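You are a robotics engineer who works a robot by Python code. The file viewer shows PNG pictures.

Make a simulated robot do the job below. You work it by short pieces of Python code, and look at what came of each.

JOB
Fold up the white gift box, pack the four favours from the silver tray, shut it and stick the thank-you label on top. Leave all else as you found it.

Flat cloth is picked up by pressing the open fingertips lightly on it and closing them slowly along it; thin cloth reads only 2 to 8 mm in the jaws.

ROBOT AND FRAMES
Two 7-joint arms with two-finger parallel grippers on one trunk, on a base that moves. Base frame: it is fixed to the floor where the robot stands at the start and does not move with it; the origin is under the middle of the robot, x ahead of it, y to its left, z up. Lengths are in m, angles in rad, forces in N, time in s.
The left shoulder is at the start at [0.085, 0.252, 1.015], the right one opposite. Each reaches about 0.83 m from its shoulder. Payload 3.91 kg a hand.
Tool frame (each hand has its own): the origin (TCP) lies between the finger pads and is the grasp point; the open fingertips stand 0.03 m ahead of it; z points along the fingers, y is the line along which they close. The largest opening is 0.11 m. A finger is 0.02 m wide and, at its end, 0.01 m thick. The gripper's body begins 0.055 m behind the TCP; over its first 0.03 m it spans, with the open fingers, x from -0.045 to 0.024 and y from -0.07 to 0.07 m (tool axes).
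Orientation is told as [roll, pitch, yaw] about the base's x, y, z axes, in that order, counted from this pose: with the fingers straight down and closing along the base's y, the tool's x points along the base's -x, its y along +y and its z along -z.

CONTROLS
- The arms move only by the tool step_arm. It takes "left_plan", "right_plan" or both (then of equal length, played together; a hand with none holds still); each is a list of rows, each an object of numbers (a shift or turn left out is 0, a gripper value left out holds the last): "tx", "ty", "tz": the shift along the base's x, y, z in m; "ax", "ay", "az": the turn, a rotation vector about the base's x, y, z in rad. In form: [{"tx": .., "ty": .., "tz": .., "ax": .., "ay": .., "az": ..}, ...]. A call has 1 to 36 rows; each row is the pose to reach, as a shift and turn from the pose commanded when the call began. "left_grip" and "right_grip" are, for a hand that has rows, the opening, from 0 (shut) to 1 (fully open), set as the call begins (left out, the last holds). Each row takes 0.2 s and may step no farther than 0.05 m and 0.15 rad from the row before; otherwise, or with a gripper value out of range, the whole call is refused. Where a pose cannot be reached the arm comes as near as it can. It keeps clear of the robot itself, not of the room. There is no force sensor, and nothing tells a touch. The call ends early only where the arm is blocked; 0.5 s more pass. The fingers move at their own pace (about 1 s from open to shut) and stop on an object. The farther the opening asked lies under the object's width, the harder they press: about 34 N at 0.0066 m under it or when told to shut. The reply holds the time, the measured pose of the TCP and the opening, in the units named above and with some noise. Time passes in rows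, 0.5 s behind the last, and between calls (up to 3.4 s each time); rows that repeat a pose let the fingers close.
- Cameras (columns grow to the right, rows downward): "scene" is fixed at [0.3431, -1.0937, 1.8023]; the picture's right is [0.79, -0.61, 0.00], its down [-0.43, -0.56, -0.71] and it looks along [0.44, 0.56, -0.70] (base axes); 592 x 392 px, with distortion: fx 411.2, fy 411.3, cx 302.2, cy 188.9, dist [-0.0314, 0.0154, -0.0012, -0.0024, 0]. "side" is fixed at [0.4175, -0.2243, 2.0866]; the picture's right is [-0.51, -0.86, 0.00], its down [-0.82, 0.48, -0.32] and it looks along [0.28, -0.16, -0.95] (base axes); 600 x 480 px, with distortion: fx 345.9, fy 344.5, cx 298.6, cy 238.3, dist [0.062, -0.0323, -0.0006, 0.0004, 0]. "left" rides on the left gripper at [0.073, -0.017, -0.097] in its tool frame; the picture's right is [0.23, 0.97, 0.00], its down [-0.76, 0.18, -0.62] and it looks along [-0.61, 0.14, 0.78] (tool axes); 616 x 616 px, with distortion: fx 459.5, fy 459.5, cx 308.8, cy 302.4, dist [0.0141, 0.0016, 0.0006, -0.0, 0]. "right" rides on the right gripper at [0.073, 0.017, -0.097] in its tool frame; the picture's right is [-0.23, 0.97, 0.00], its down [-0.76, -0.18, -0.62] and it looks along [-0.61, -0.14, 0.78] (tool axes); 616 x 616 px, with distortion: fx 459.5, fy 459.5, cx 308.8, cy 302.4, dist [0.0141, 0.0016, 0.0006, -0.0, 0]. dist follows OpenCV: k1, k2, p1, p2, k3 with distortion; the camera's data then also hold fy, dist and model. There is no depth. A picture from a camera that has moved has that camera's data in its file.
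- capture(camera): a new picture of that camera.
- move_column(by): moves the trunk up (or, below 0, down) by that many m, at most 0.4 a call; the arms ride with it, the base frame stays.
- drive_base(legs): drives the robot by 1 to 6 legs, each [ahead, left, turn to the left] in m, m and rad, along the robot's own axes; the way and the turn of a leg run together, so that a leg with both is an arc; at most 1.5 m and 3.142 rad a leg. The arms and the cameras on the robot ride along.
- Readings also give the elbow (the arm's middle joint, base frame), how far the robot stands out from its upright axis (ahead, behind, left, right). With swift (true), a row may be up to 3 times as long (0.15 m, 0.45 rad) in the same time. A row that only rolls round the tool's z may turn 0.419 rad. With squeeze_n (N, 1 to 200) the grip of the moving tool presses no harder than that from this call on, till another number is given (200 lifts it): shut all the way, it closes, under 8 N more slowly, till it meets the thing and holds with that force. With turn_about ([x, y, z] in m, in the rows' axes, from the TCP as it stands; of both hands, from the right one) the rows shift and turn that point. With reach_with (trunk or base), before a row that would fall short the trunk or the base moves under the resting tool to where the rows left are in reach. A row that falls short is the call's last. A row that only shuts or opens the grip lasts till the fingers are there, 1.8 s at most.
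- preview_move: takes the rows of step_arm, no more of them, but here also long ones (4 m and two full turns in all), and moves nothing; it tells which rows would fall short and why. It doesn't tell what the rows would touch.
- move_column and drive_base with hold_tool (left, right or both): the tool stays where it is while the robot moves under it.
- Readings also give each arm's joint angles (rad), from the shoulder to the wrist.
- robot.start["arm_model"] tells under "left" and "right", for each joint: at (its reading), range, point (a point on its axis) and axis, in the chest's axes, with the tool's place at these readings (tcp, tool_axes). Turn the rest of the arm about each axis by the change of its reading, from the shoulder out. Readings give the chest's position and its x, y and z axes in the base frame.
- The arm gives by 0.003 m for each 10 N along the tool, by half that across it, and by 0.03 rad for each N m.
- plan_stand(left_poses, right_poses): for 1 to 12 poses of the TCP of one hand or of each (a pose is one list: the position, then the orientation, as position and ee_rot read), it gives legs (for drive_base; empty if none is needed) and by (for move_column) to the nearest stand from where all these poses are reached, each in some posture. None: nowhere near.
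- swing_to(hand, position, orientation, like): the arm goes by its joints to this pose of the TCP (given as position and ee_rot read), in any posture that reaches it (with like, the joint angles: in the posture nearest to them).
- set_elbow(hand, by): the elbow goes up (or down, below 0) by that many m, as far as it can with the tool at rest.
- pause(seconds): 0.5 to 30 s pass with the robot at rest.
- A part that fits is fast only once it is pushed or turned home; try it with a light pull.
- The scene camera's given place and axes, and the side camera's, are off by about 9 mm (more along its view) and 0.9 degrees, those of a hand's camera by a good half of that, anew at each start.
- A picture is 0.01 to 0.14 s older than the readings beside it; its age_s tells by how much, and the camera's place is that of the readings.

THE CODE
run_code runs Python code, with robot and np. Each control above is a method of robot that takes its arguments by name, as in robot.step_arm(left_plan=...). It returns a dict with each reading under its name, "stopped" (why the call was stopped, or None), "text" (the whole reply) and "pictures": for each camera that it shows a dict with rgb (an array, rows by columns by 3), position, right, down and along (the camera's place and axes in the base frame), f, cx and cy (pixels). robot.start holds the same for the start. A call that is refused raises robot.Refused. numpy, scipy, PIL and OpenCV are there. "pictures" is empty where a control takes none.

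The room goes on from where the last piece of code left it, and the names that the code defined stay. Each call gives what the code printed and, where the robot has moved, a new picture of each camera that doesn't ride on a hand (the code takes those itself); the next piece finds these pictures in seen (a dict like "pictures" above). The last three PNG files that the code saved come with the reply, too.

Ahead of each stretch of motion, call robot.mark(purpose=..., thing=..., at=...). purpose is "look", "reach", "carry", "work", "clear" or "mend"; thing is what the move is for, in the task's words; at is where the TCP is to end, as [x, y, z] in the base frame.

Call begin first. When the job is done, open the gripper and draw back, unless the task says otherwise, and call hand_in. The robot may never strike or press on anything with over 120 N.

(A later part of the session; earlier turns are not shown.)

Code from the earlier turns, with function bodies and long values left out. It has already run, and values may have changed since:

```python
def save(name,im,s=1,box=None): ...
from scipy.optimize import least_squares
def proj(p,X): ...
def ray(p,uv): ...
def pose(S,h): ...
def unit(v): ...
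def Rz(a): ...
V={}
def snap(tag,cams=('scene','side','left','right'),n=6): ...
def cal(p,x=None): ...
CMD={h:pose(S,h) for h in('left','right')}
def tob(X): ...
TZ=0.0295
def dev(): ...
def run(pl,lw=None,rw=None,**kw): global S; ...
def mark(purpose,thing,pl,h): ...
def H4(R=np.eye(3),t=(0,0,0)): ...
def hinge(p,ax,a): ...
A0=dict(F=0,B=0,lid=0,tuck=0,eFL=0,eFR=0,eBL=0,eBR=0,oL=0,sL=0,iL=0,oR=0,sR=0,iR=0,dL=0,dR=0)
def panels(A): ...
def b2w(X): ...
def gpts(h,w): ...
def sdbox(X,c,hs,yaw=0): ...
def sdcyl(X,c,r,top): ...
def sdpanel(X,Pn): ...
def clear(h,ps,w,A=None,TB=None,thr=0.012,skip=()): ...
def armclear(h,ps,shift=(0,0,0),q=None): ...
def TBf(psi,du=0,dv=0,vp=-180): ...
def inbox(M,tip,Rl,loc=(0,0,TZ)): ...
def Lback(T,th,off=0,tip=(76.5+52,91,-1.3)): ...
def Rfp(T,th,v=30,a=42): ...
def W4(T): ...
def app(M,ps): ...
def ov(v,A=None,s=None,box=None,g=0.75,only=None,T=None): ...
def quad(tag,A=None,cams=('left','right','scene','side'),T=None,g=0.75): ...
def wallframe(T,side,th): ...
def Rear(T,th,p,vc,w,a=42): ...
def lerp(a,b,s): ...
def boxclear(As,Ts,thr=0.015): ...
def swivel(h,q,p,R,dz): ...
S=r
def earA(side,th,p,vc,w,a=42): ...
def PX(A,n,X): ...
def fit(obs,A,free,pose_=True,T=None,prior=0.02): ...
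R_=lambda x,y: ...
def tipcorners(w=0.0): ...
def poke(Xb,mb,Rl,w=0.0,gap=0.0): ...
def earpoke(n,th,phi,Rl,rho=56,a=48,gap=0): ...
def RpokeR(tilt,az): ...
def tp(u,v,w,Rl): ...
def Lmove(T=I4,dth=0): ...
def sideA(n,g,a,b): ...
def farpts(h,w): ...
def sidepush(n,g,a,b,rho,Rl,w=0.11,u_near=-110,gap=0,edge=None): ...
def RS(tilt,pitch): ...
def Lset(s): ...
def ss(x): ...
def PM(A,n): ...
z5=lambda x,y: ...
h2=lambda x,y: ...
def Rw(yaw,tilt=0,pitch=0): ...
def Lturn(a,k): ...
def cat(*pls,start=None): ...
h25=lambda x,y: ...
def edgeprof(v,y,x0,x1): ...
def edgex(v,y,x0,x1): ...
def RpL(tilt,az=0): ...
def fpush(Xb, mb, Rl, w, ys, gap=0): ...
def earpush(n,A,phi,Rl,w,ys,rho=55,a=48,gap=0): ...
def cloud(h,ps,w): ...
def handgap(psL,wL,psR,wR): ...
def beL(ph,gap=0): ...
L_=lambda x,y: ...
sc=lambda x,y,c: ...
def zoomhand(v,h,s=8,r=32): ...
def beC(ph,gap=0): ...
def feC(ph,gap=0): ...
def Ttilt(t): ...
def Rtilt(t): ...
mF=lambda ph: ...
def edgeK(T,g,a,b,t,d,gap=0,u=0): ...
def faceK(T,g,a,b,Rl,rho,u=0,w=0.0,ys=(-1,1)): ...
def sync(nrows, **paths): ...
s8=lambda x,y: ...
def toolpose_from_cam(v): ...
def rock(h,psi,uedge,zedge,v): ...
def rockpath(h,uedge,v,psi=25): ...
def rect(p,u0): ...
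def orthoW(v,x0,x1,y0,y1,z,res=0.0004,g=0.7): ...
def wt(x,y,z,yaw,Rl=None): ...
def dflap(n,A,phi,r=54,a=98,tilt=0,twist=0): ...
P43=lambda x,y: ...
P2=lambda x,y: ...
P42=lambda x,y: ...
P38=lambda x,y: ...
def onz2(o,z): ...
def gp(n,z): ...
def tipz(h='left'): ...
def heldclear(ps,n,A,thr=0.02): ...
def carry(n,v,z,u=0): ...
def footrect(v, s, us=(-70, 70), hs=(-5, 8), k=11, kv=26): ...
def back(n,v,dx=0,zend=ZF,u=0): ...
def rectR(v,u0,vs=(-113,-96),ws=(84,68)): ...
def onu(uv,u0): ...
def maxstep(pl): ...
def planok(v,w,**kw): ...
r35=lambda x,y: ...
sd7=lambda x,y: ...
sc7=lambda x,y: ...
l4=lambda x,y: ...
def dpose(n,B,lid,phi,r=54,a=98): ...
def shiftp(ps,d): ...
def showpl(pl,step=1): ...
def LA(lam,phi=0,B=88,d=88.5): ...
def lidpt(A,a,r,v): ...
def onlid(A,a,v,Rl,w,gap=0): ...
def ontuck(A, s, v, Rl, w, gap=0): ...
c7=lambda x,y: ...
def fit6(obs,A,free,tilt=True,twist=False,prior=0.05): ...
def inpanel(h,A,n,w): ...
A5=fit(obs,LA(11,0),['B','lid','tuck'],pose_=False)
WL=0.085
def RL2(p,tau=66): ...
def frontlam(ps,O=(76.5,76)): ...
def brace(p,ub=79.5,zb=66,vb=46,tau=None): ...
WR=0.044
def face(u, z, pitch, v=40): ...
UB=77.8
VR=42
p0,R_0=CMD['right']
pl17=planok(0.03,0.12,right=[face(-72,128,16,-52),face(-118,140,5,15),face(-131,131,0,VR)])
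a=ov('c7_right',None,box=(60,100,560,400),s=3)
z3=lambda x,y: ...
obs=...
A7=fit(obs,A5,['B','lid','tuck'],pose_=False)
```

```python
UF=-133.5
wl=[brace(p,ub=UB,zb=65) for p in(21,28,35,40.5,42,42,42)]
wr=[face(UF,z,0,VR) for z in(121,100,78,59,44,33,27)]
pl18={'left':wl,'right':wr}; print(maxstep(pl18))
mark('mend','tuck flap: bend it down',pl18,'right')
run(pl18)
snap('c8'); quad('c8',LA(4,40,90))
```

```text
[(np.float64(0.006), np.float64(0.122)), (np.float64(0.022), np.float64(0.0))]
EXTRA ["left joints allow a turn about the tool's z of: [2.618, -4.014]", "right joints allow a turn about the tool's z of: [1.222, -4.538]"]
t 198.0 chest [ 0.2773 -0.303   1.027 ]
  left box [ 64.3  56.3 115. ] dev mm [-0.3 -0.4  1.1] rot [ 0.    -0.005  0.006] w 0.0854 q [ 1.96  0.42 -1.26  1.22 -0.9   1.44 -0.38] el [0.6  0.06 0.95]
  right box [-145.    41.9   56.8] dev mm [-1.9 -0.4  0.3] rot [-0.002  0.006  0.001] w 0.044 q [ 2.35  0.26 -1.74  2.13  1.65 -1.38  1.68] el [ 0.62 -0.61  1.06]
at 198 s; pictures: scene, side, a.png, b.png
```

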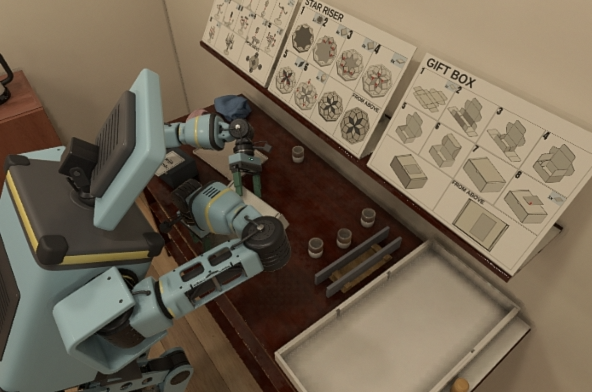

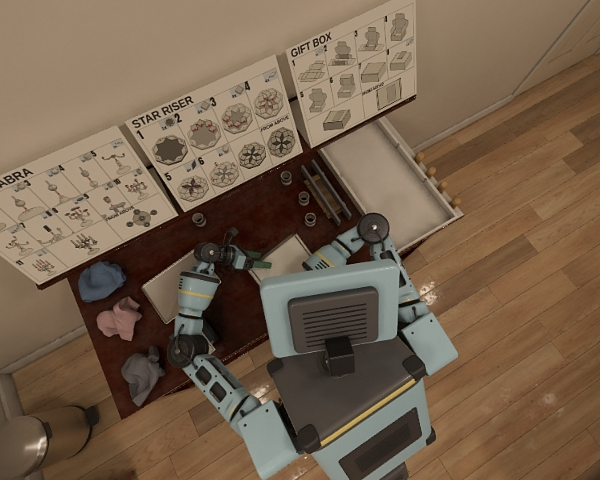

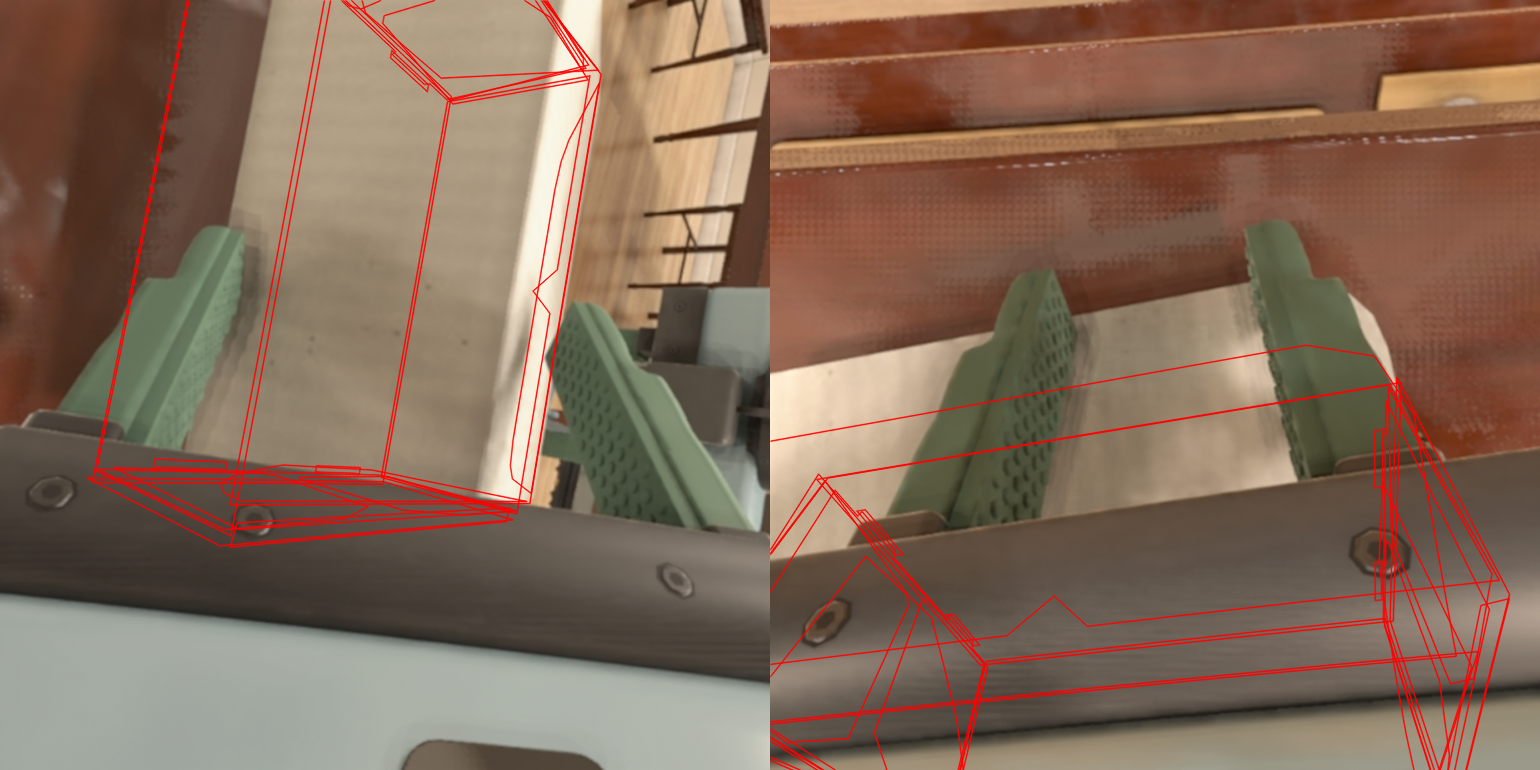

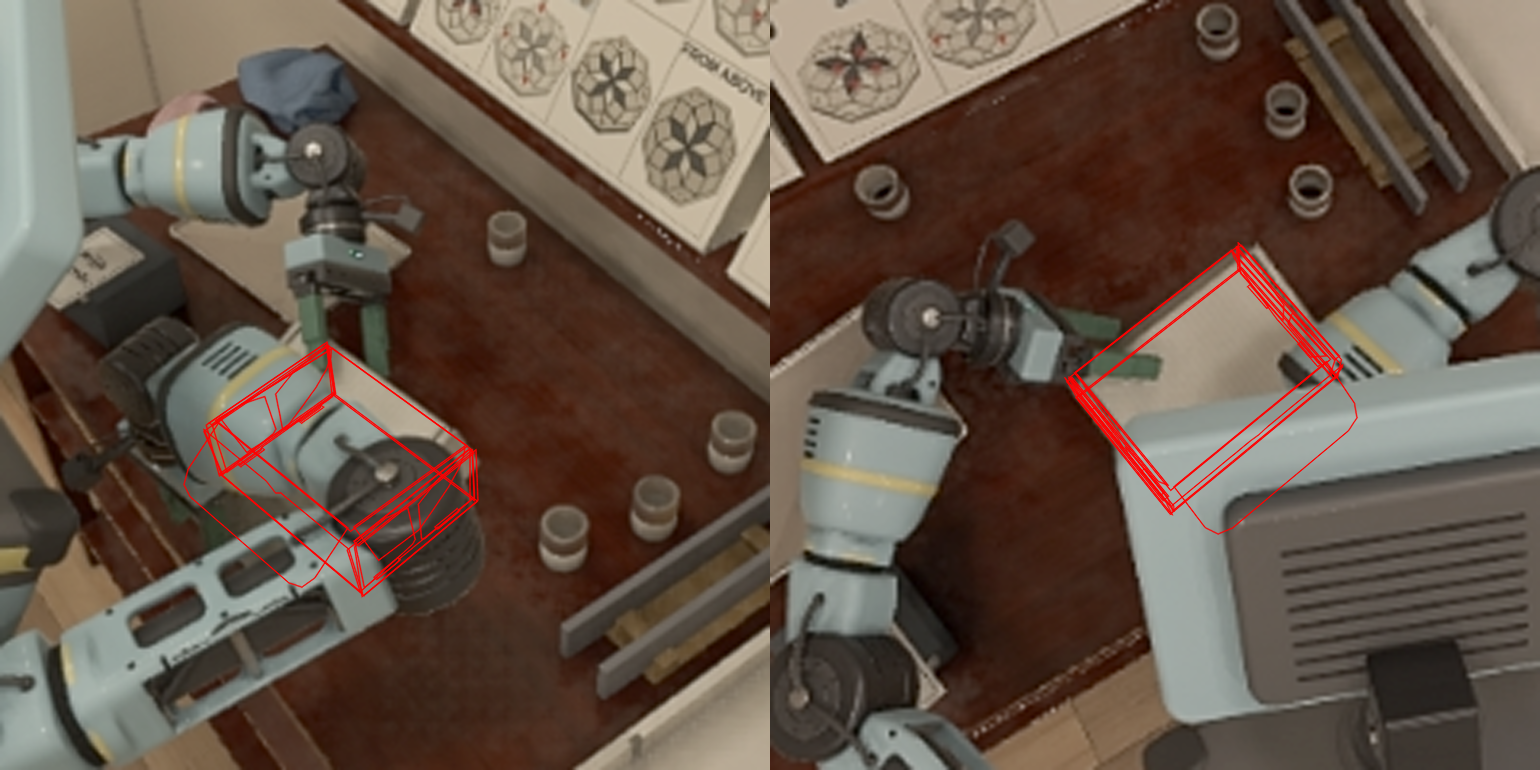

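```python
quad('c8',None)
a=ov('c8_scene',None,box=(190,160,310,280),g=0.7); b=ov('c8_side',None,box=(235,210,335,310),g=0.7)
save('c.png',np.concatenate([a,b],1))
```

```text
at 198 s; pictures: a.png, b.png, c.png
```

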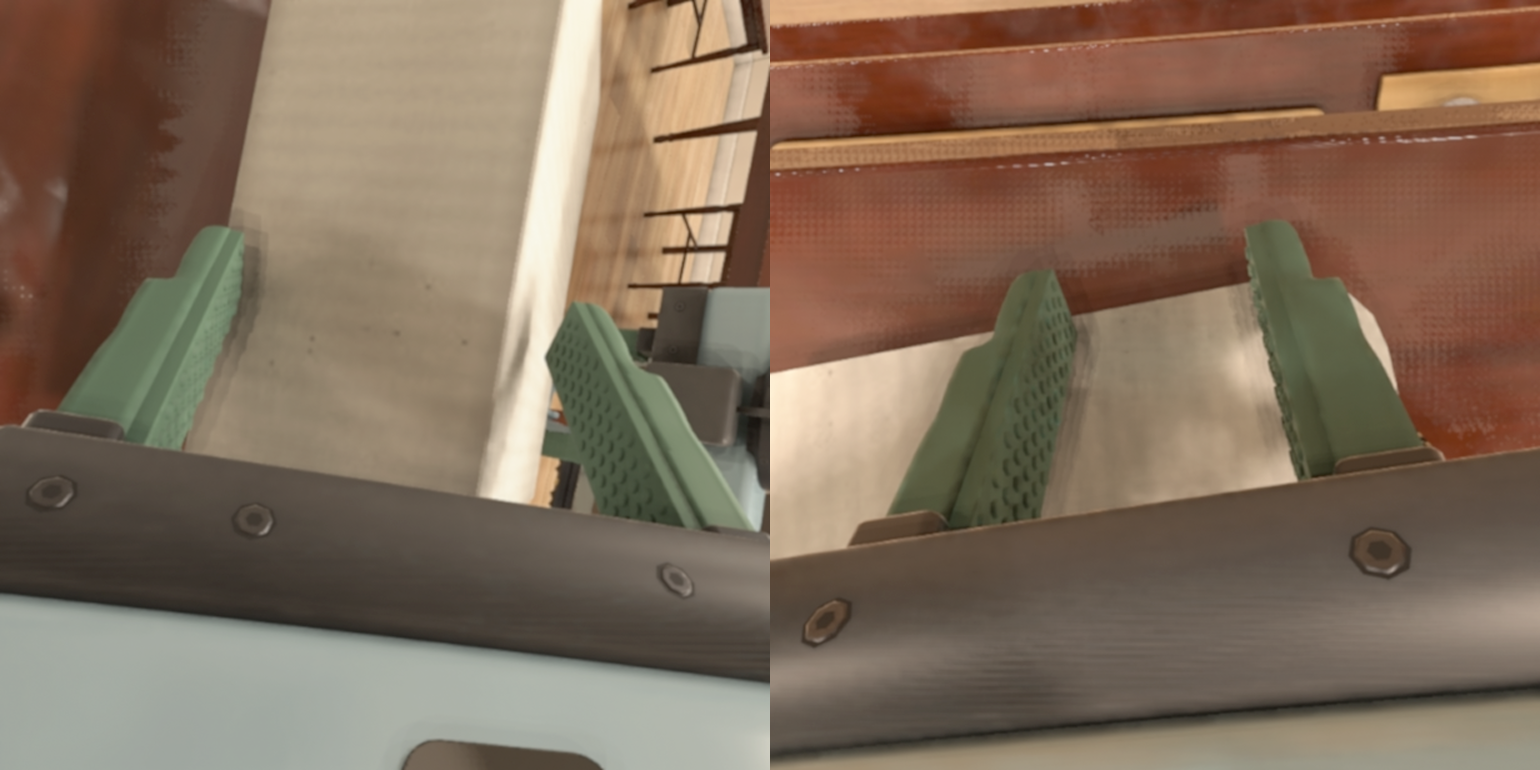

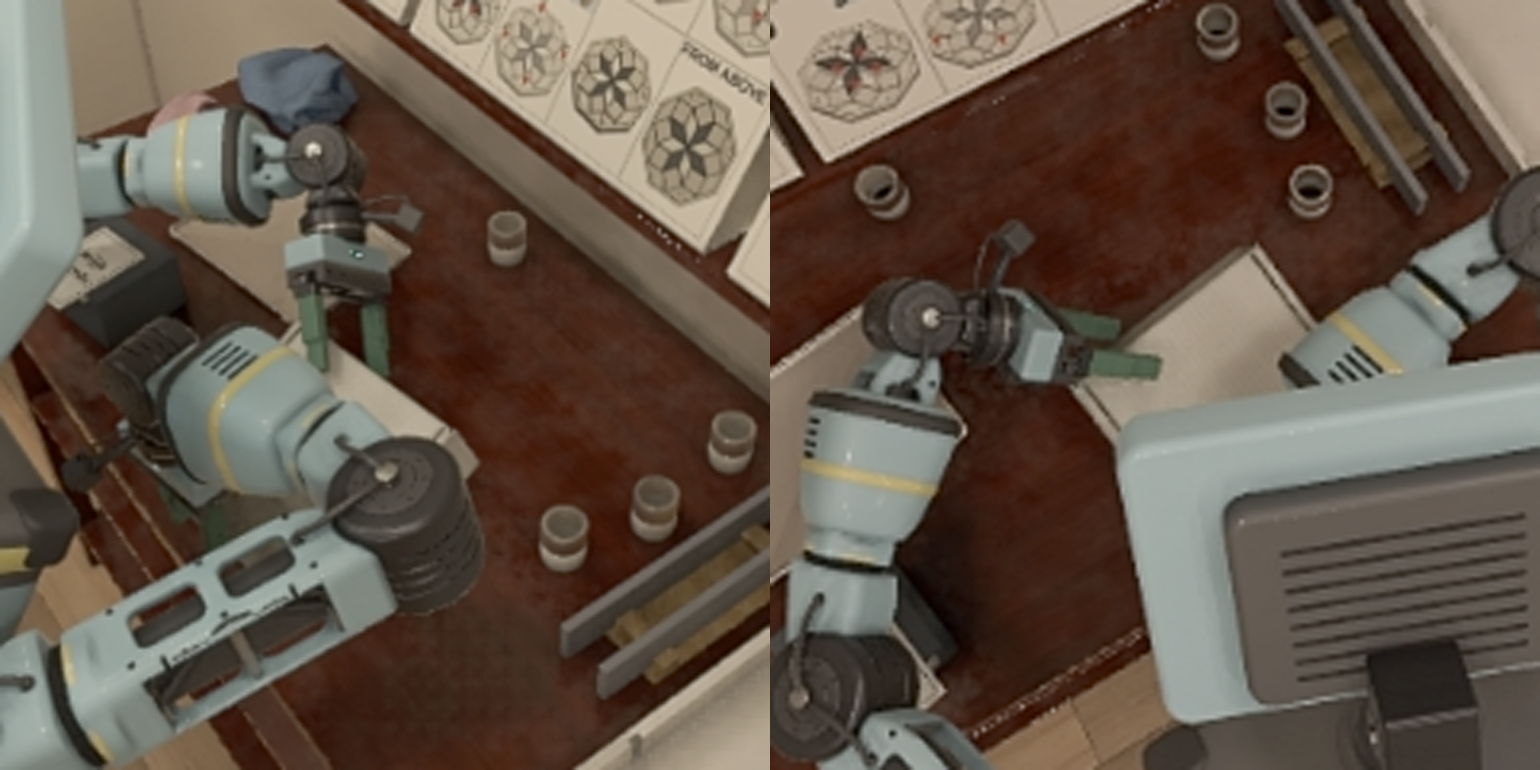

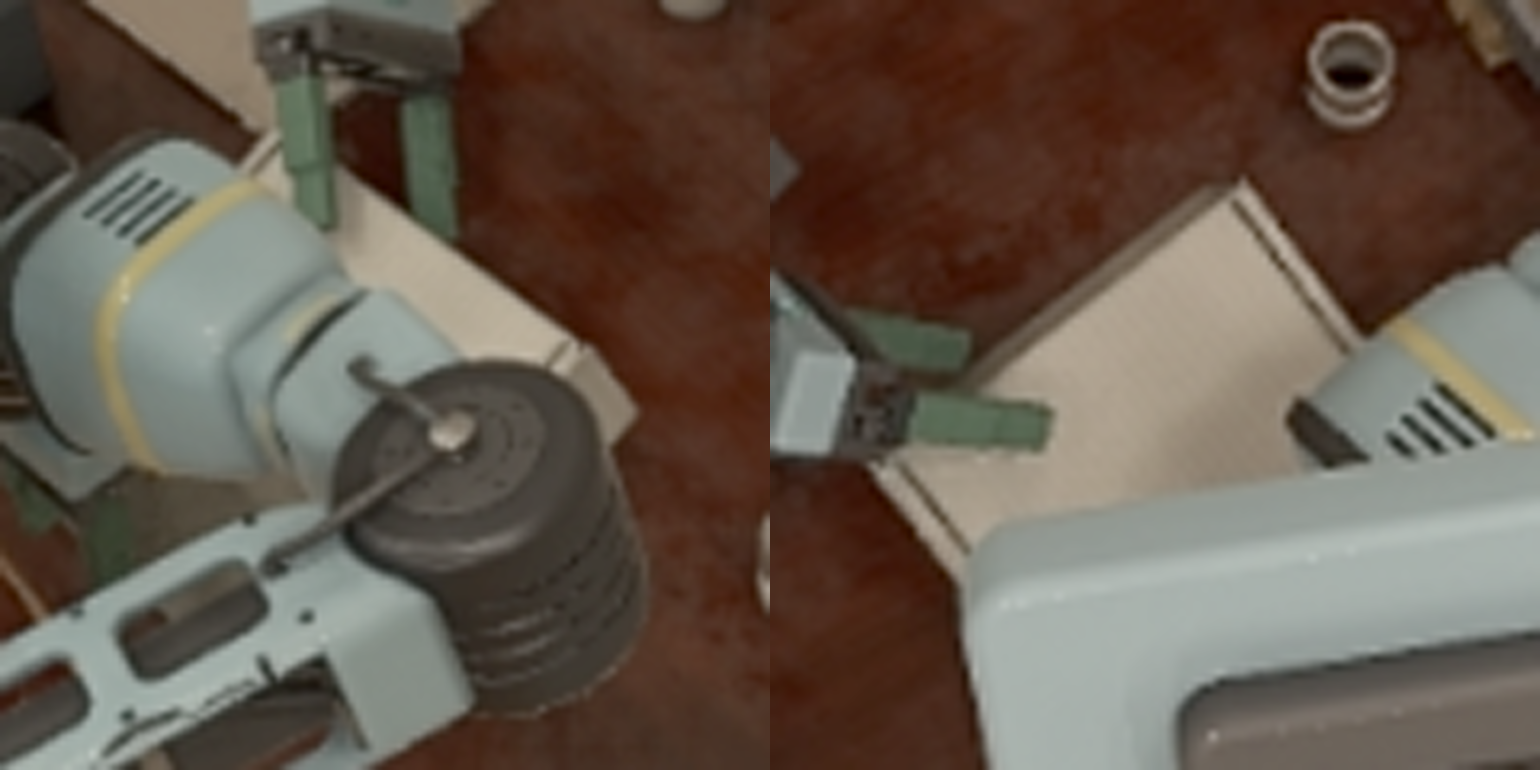

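```python
def Ttip(al,du=0,dv=0,yaw=0): return H4(Rz(yaw),(du,dv,0))@hinge((-77.6,0,-2.3),(0,-1,0),al)
def fitT(obs,A,free,x0=(0,0,0,15),prior=0.03):
    A=dict(A); x0=np.array(list(x0)+[{**A0,**A}[k] for k in free],float)
    def res(x):
        B={**A,**dict(zip(free,x[4:]))}; M=Ttip(x[3],x[0],x[1],x[2]); out=[]
        for o in obs:
            v,uv,n=o[:3]; p=cal(V[v]); W=[b2w((M@PM(B,n)@np.r_[X,1])[:3]) for X in o[3:]]; wt=0.7 if p['cam'] in('scene','side') else 1
            r=unit(ray(p,uv)[0]); c=p['position']
            if len(W)==1: out+=list((proj(p,W[0])[0]-uv)*((W[0]-c)@p['along'])/p['f']*1000*wt)
            else: out.append((W[0]-c)@unit(np.cross(r,W[1]-W[0]))*1000*wt)
        return np.r_[out,(x-x0)*prior]
    s=least_squares(res,x0); x=s.x; A.update({k:round(float(v),1) for k,v in zip(free,x[4:])})
    print('du,dv,yaw,tilt',x[:4].round(1),{k:A[k] for k in free},'res',s.fun[:-len(x)].round(1))
    return A,Ttip(x[3],x[0],x[1],x[2]),x
s8=lambda x,y: np.array([190+(x+.5)*120/770-.5,160+(y+.5)*120/770-.5]); d8=lambda x,y: np.array([235+(x-770+.5)/7.7-.5,210+(y+.5)/7.7-.5])
BT=[(154.5,-50,-2.3),(154.5,50,-2.3)]; BB=[(77.3,-50,-1.9),(77.3,50,-1.9)]
obs=[('c8_left',L_(562,5),'B',*BT),('c8_left',L_(479,490),'B',*BT),('c8_left',L_(270,5),'base',*BB),('c8_left',L_(186,445),'base',*BB),
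('c8_left',L_(600,95),'lid',(304,-97.5,-2.3)),('c8_left',L_(536,495),'lid',(304,-50,-2.3),(304,50,-2.3)),
('c8_right',R_(790,370),'tuck',(377,-50,-2.3),(377,50,-2.3)),('c8_right',R_(1230,286),'tuck',(377,-50,-2.3),(377,50,-2.3)),
('c8_scene',s8(590,346),'oR',(76.5,-186.5,-2.3)),('c8_scene',s8(640,412),'base',(76.5,-109.6,-2.3)),('c8_scene',s8(272,130),'oL',(76.5,186.5,-2.3)),
('c8_side',d8(1243,177),'oR',(76.5,-186.5,-2.3)),('c8_side',d8(868,466),'oL',(76.5,186.5,-2.3)),('c8_side',d8(1360,335),'oR',(-70,-186.5,-2.3),(70,-186.5,-2.3))]
A8,T8,x=fitT(obs,LA(2,25,90),['B','lid','tuck'])
def inpanelT(h,A,n,w,T):
    p,R=pose(S,h); C=np.array([[x,s*(w/2+0.002),TZ-0.001] for s in(1,-1) for x in(-.0095,.0095)])@R.T+p
    Mi=np.linalg.inv(T@PM(A,n)); X=tob(C)@Mi[:3,:3].T+Mi[:3,3]; return (X-[{'lid':154.5,'tuck':304,'B':76.5}[n],0,-2.3]).round(1)
print(inpanelT('right',A8,'tuck',WR,T8)); print(inpanelT('left',A8,'lid',WL,T8)); print(inpanelT('left',A8,'B',WL,T8))
for n in('lid','tuck','base'): print(n,(panels(A8)[n]@T8[:3,:3].T+T8[:3,3]).round(0).tolist())
quad('c8',A8,T=T8)
```

```text
du,dv,yaw,tilt [15.5  0.1  0.3 22.5] {'B': 89.3, 'lid': 88.1, 'tuck': 27.4} res [ 0.5  0.1  0.7  0.1  0.3  0.2  0.3  0.6 -0.6 -0.3  0.1 -0.5 -0.2  1.1 -2.7  0.2  0.6  2.5  1.2  0.4]
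[[ 68.5  66.5   2.2]
 [ 81.3  66.6 -11.8]
 [ 68.6  18.5   2. ]
 [ 81.4  18.6 -12. ]]
[[ 38.   44.9  -5.8]
 [ 27.2  30.4 -11.6]
 [ -4.3  45.   72.5]
 [-15.1  30.4  66.7]]
[[ 86.2  44.9  38.9]
 [ 91.6  30.4  28. ]
 [  6.5  45.   -0.8]
 [ 12.   30.4 -11.7]]
lid [[52.0, -97.0, 129.0], [-89.0, -98.0, 78.0], [-90.0, 97.0, 78.0], [51.0, 98.0, 129.0]]
tuck [[-88.0, -93.0, 78.0], [-125.0, -94.0, 39.0], [-135.0, -88.0, 28.0], [-138.0, -74.0, 25.0], [-139.0, 72.0, 25.0], [-135.0, 86.0, 28.0], [-126.0, 92.0, 39.0], [-89.0, 93.0, 78.0]]
base [[-61.0, -109.0, 0.0], [80.0, -108.0, 59.0], [79.0, 109.0, 59.0], [-62.0, 108.0, 0.0]]
at 198 s; pictures: a.png, b.png
```

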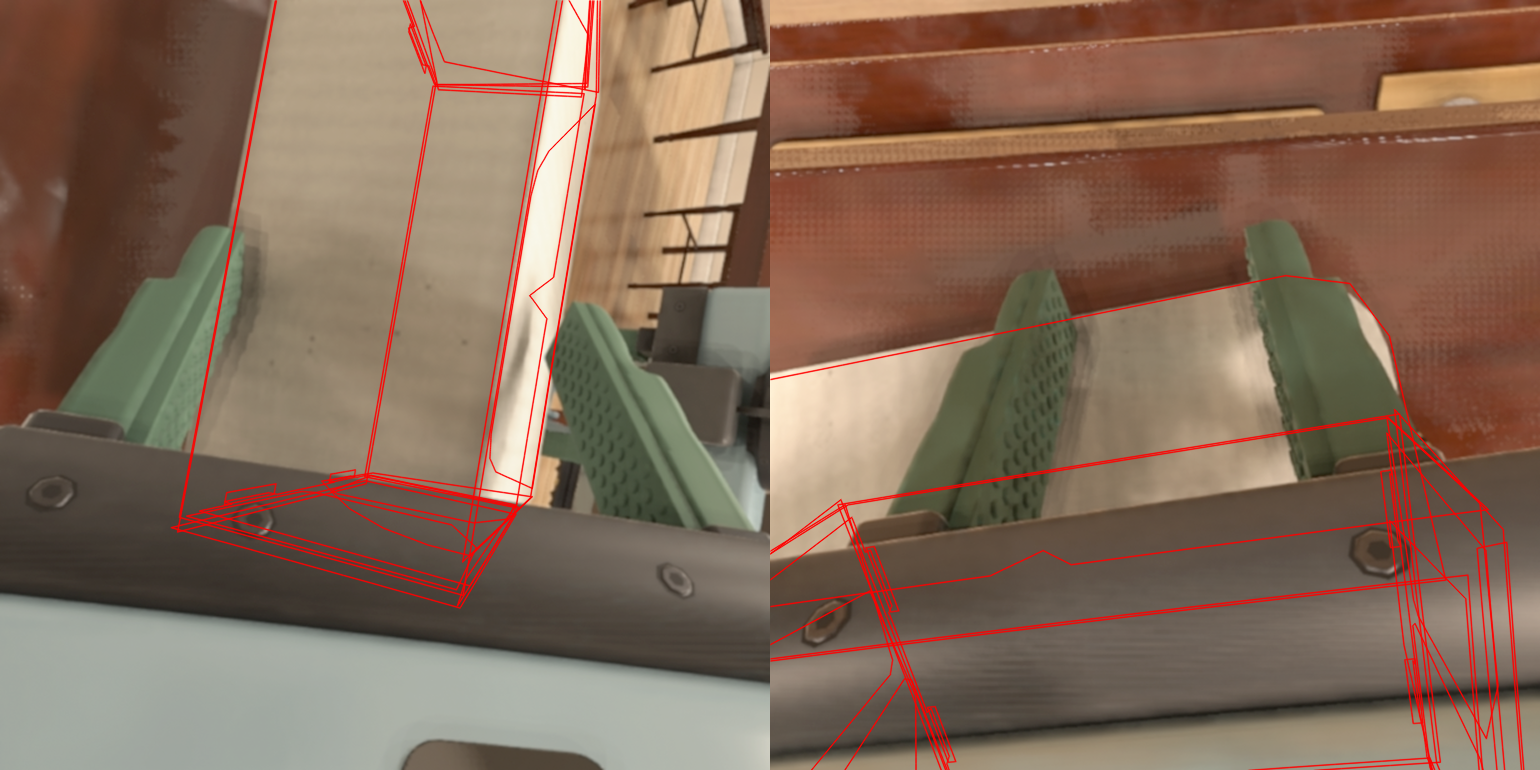

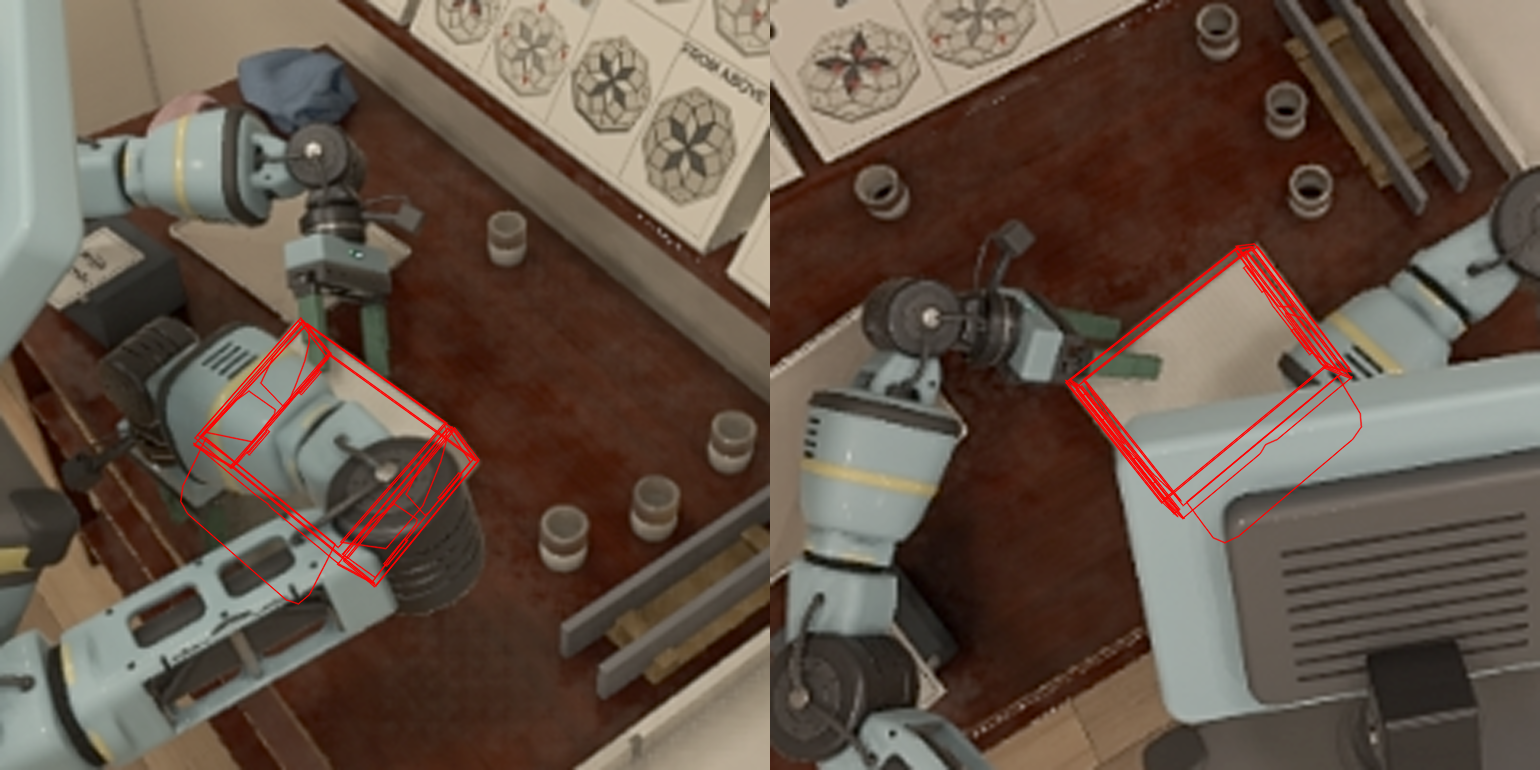

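```python
ps_=[40.5,37.5,33.5,29.5,25.5,21.5,18,15,13,12]
wl=[brace(p,ub=UB,zb=65) for p in ps_]
wr=[face(u,27,0,VR) for u in(-133.5,-133.5,-133.5,-133.2,-132.6,-132,-131.3,-130.7,-130.2,-130)]
print(frontlam(wl[-1]))
pl19={'left':wl,'right':wr}
mark('mend','gift box: press it flat on the table again',pl19,'left')
run(pl19)
snap('c9'); quad('c9',LA(4,40,90))
```

```text
(np.float64(3.9), array([-5.3, 46. , 82.7]))
EXTRA ["left joints allow a turn about the tool's z of: [2.618, -4.189]", "right joints allow a turn about the tool's z of: [1.571, -4.538]"]
t 200.3 chest [ 0.2773 -0.303   1.027 ]
  left box [ 45.4  57.3 107.4] dev mm [3.3 1.1 6.6] rot [-0.017  0.011  0.007] w 0.0855 q [ 1.99  0.58 -1.31  1.66 -1.28  1.13 -0.35] el [0.58 0.11 0.97]
  right box [-142.1   42.9   56.9] dev mm [-2.7  0.4  0.4] rot [-0.002  0.004  0.001] w 0.044 q [ 2.35  0.26 -1.74  2.11  1.65 -1.38  1.67] el [ 0.62 -0.61  1.06]
at 200 s; pictures: scene, side, a.png, b.png
```

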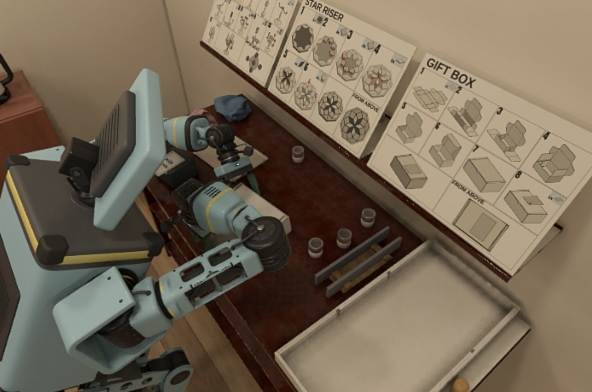

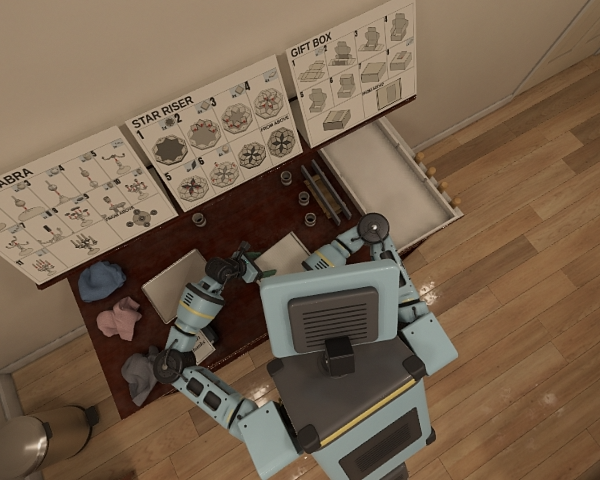

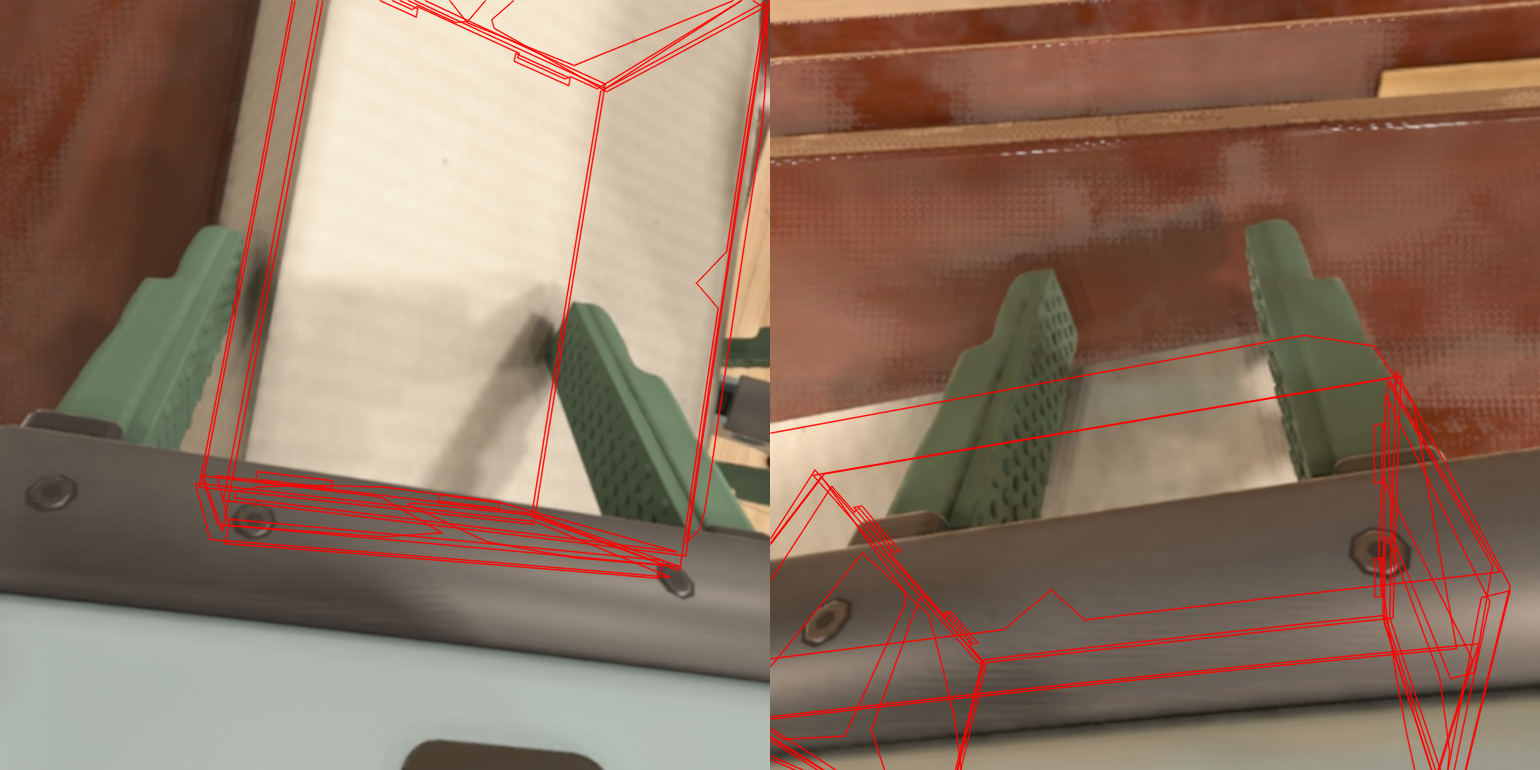

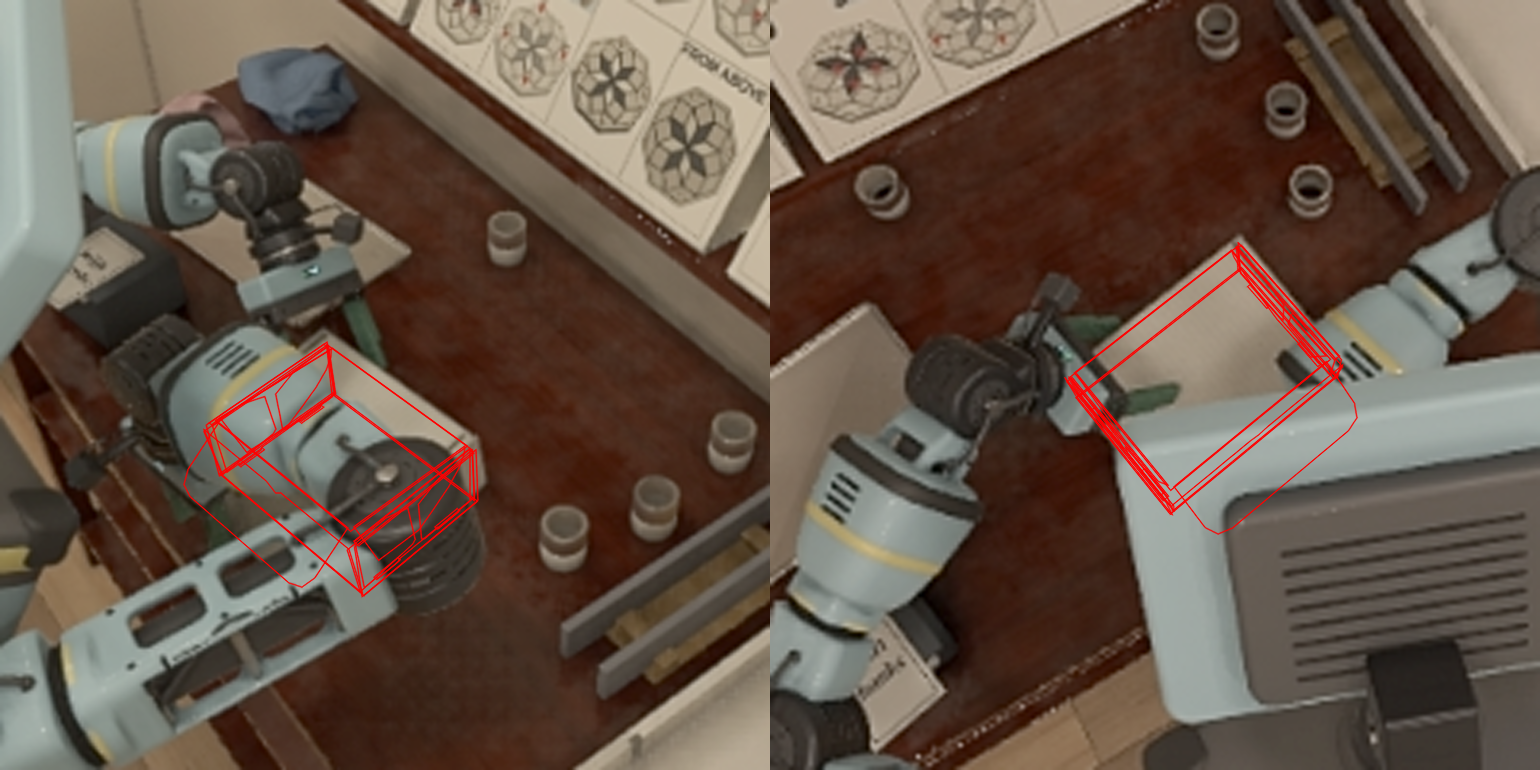

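```python
quad('c9',None)
a=ov('c9_scene',None,box=(190,160,310,280),g=0.7); b=ov('c9_side',None,box=(235,210,335,310),g=0.7)
save('c.png',np.concatenate([a,b],1))
```

```text
at 200 s; pictures: a.png, b.png, c.png
```

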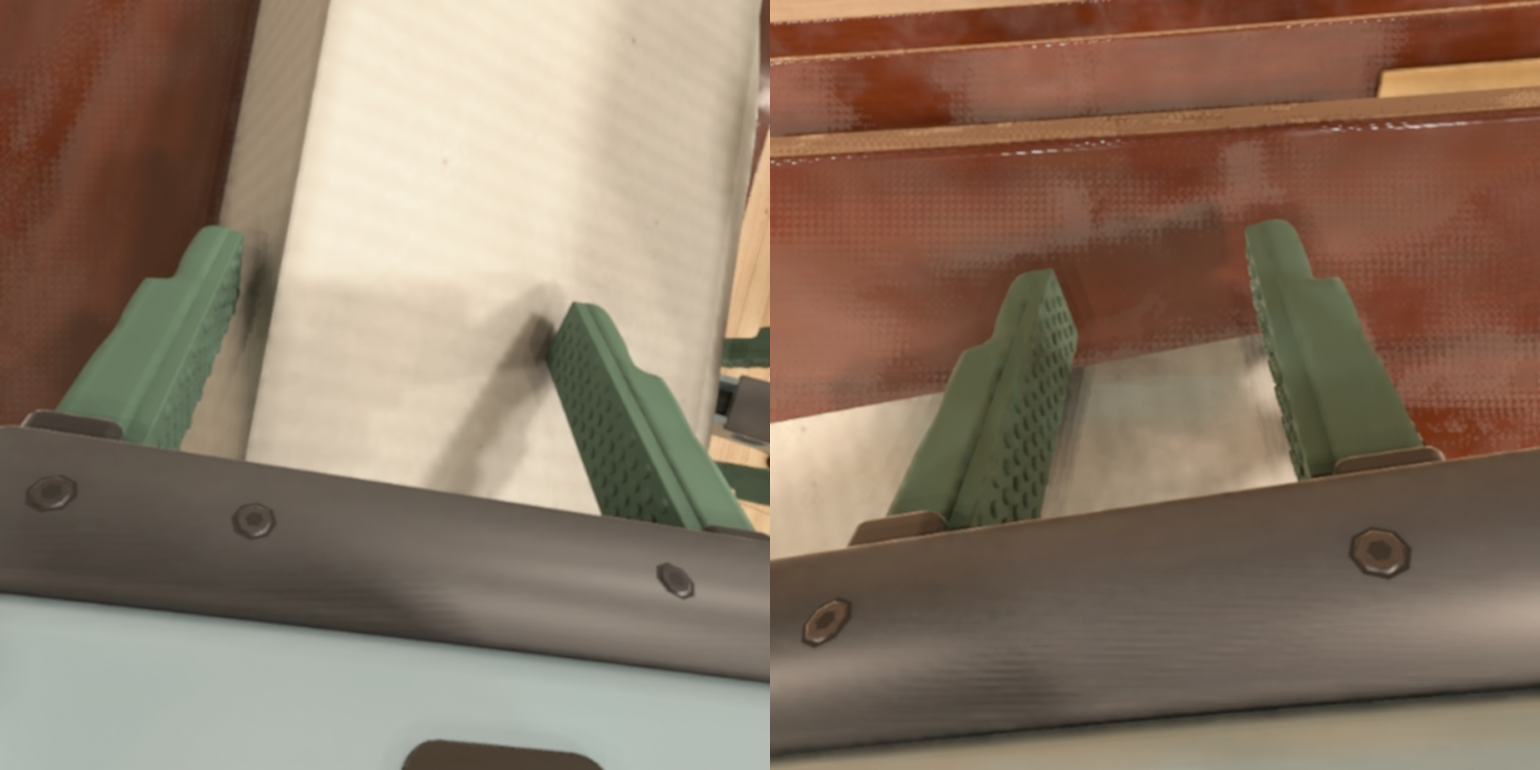

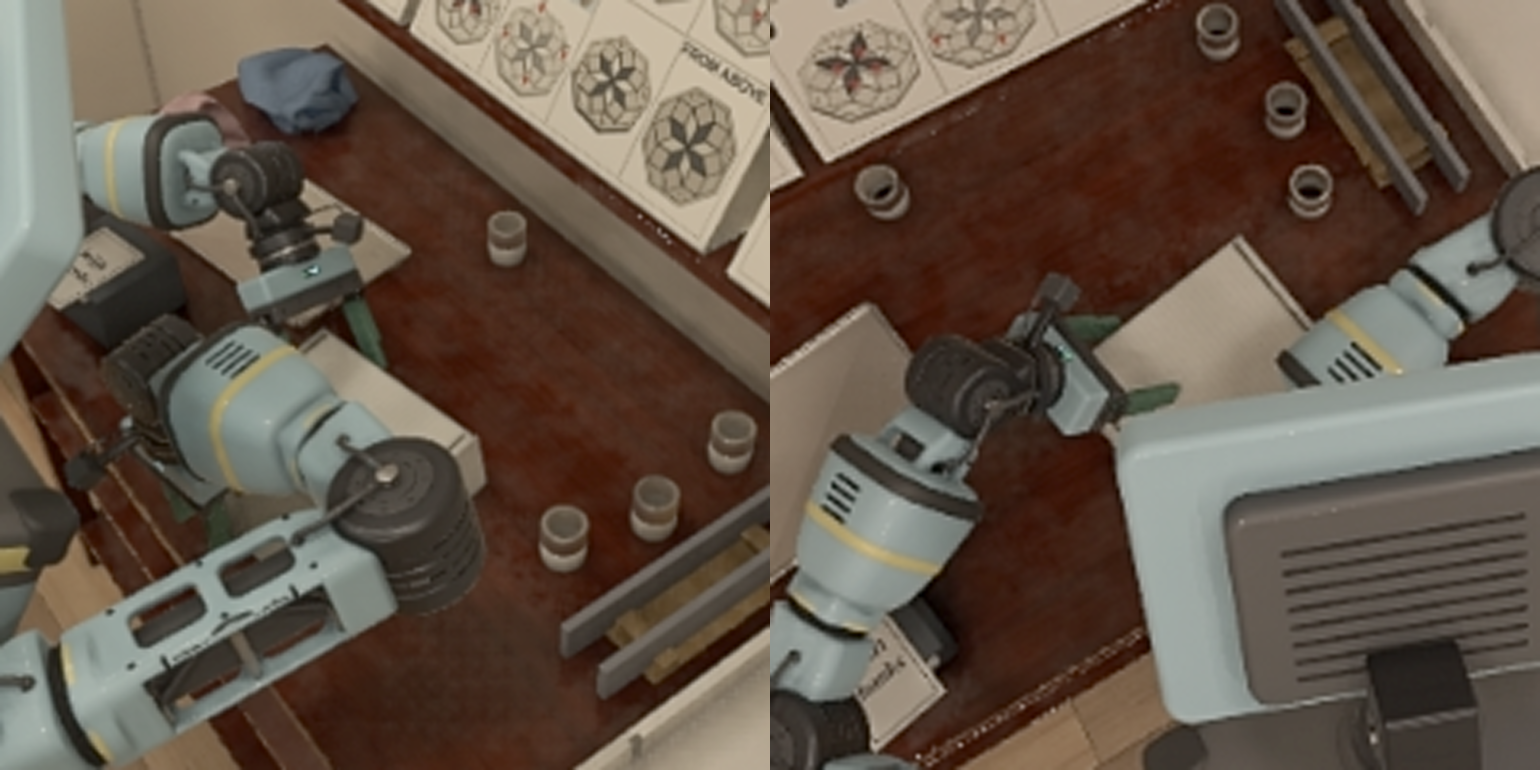

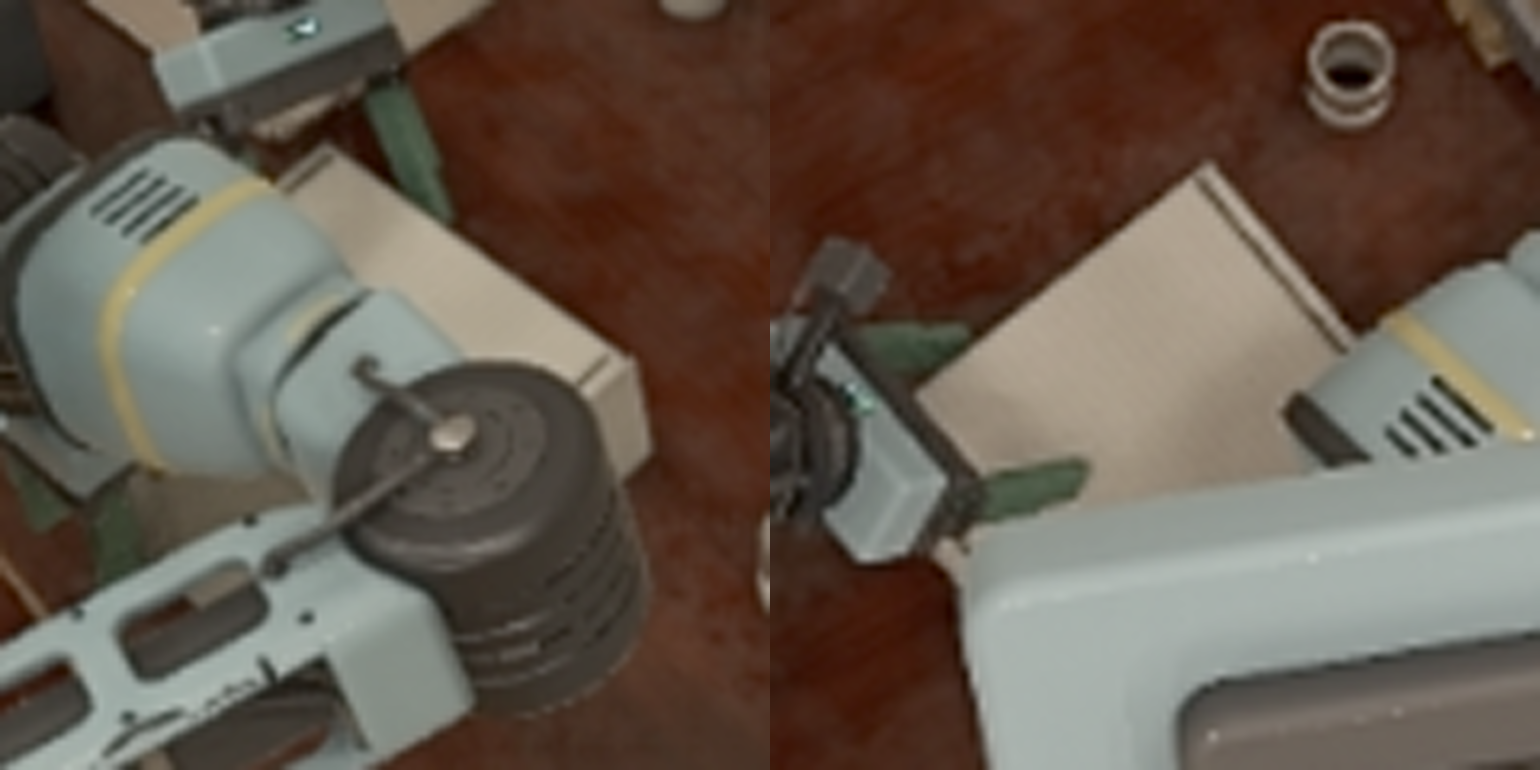

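```python
obs=[('c9_left',L_(328,5),'B',*BT),('c9_left',L_(246,455),'B',*BT),('c9_left',L_(259,5),'base',*BB),('c9_left',L_(221,215),'base',*BB),
('c9_left',L_(757,100),'lid',(304,-50,-2.3),(304,50,-2.3)),('c9_left',L_(712,440),'lid',(304,-50,-2.3),(304,50,-2.3)),
('c9_right',R_(790,419),'tuck',(377,-50,-2.3),(377,50,-2.3)),('c9_right',R_(1230,339),'tuck',(377,-50,-2.3),(377,50,-2.3)),
('c9_scene',s8(638,360),'oR',(76.5,-186.5,-2.3)),('c9_scene',s8(653,448),'base',(76.5,-109.6,-2.3)),('c9_scene',s8(324,145),'oL',(76.5,186.5,-2.3)),
('c9_side',d8(1208,162),'oR',(76.5,-186.5,-2.3)),('c9_side',d8(1350,330),'oR',(-70,-186.5,-2.3),(70,-186.5,-2.3))]
A9,T9,x=fitT(obs,LA(2,35,90),['B','lid','tuck'],x0=(10,0,0,6))
print(inpanelT('right',A9,'tuck',WR,T9)); print(inpanelT('left',A9,'lid',WL,T9)); print(inpanelT('left',A9,'B',WL,T9))
for n in('lid','tuck','base','F'): print(n,(panels(A9)[n]@T9[:3,:3].T+T9[:3,3]).round(0).tolist())
quad('c9',A9,T=T9)
```

```text
du,dv,yaw,tilt [12.7 -0.6  0.6  7.5] {'B': 91.8, 'lid': 84.5, 'tuck': 31.3} res [-0.1 -0.6  0.5  0.5 -0.3  0.7  0.9 -0.4 -1.4  0.1 -0.4  1.6 -0.2 -0.8 -0.2 -0.7  0.7]
[[80.5 68.9 15. ]
 [96.  69.1  4. ]
 [80.9 20.9 14.7]
 [96.4 21.1  3.7]]
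[[ 78.9  46.4   1.7]
 [ 75.4  32.  -10.2]
 [ -6.4  45.8  27.2]
 [ -9.9  31.4  15.3]]
[[85.  46.4 79.7]
 [96.5 32.  75.1]
 [51.5 45.8 -2.7]
 [63.  31.4 -7.3]]
lid [[76.0, -97.0, 95.0], [-73.0, -99.0, 85.0], [-75.0, 96.0, 85.0], [74.0, 98.0, 95.0]]
tuck [[-73.0, -94.0, 85.0], [-117.0, -95.0, 54.0], [-128.0, -89.0, 46.0], [-132.0, -75.0, 43.0], [-134.0, 71.0, 43.0], [-130.0, 85.0, 46.0], [-119.0, 91.0, 54.0], [-74.0, 92.0, 85.0]]
base [[-63.0, -110.0, 0.0], [89.0, -108.0, 20.0], [86.0, 109.0, 20.0], [-65.0, 107.0, 0.0]]
F [[-62.0, -106.0, -1.0], [-79.0, -107.0, 75.0], [-80.0, -12.0, 75.0], [-78.0, -1.0, 65.0], [-80.0, 9.0, 75.0], [-81.0, 103.0, 75.0], [-64.0, 104.0, -1.0]]
at 200 s; pictures: a.png, b.png
```

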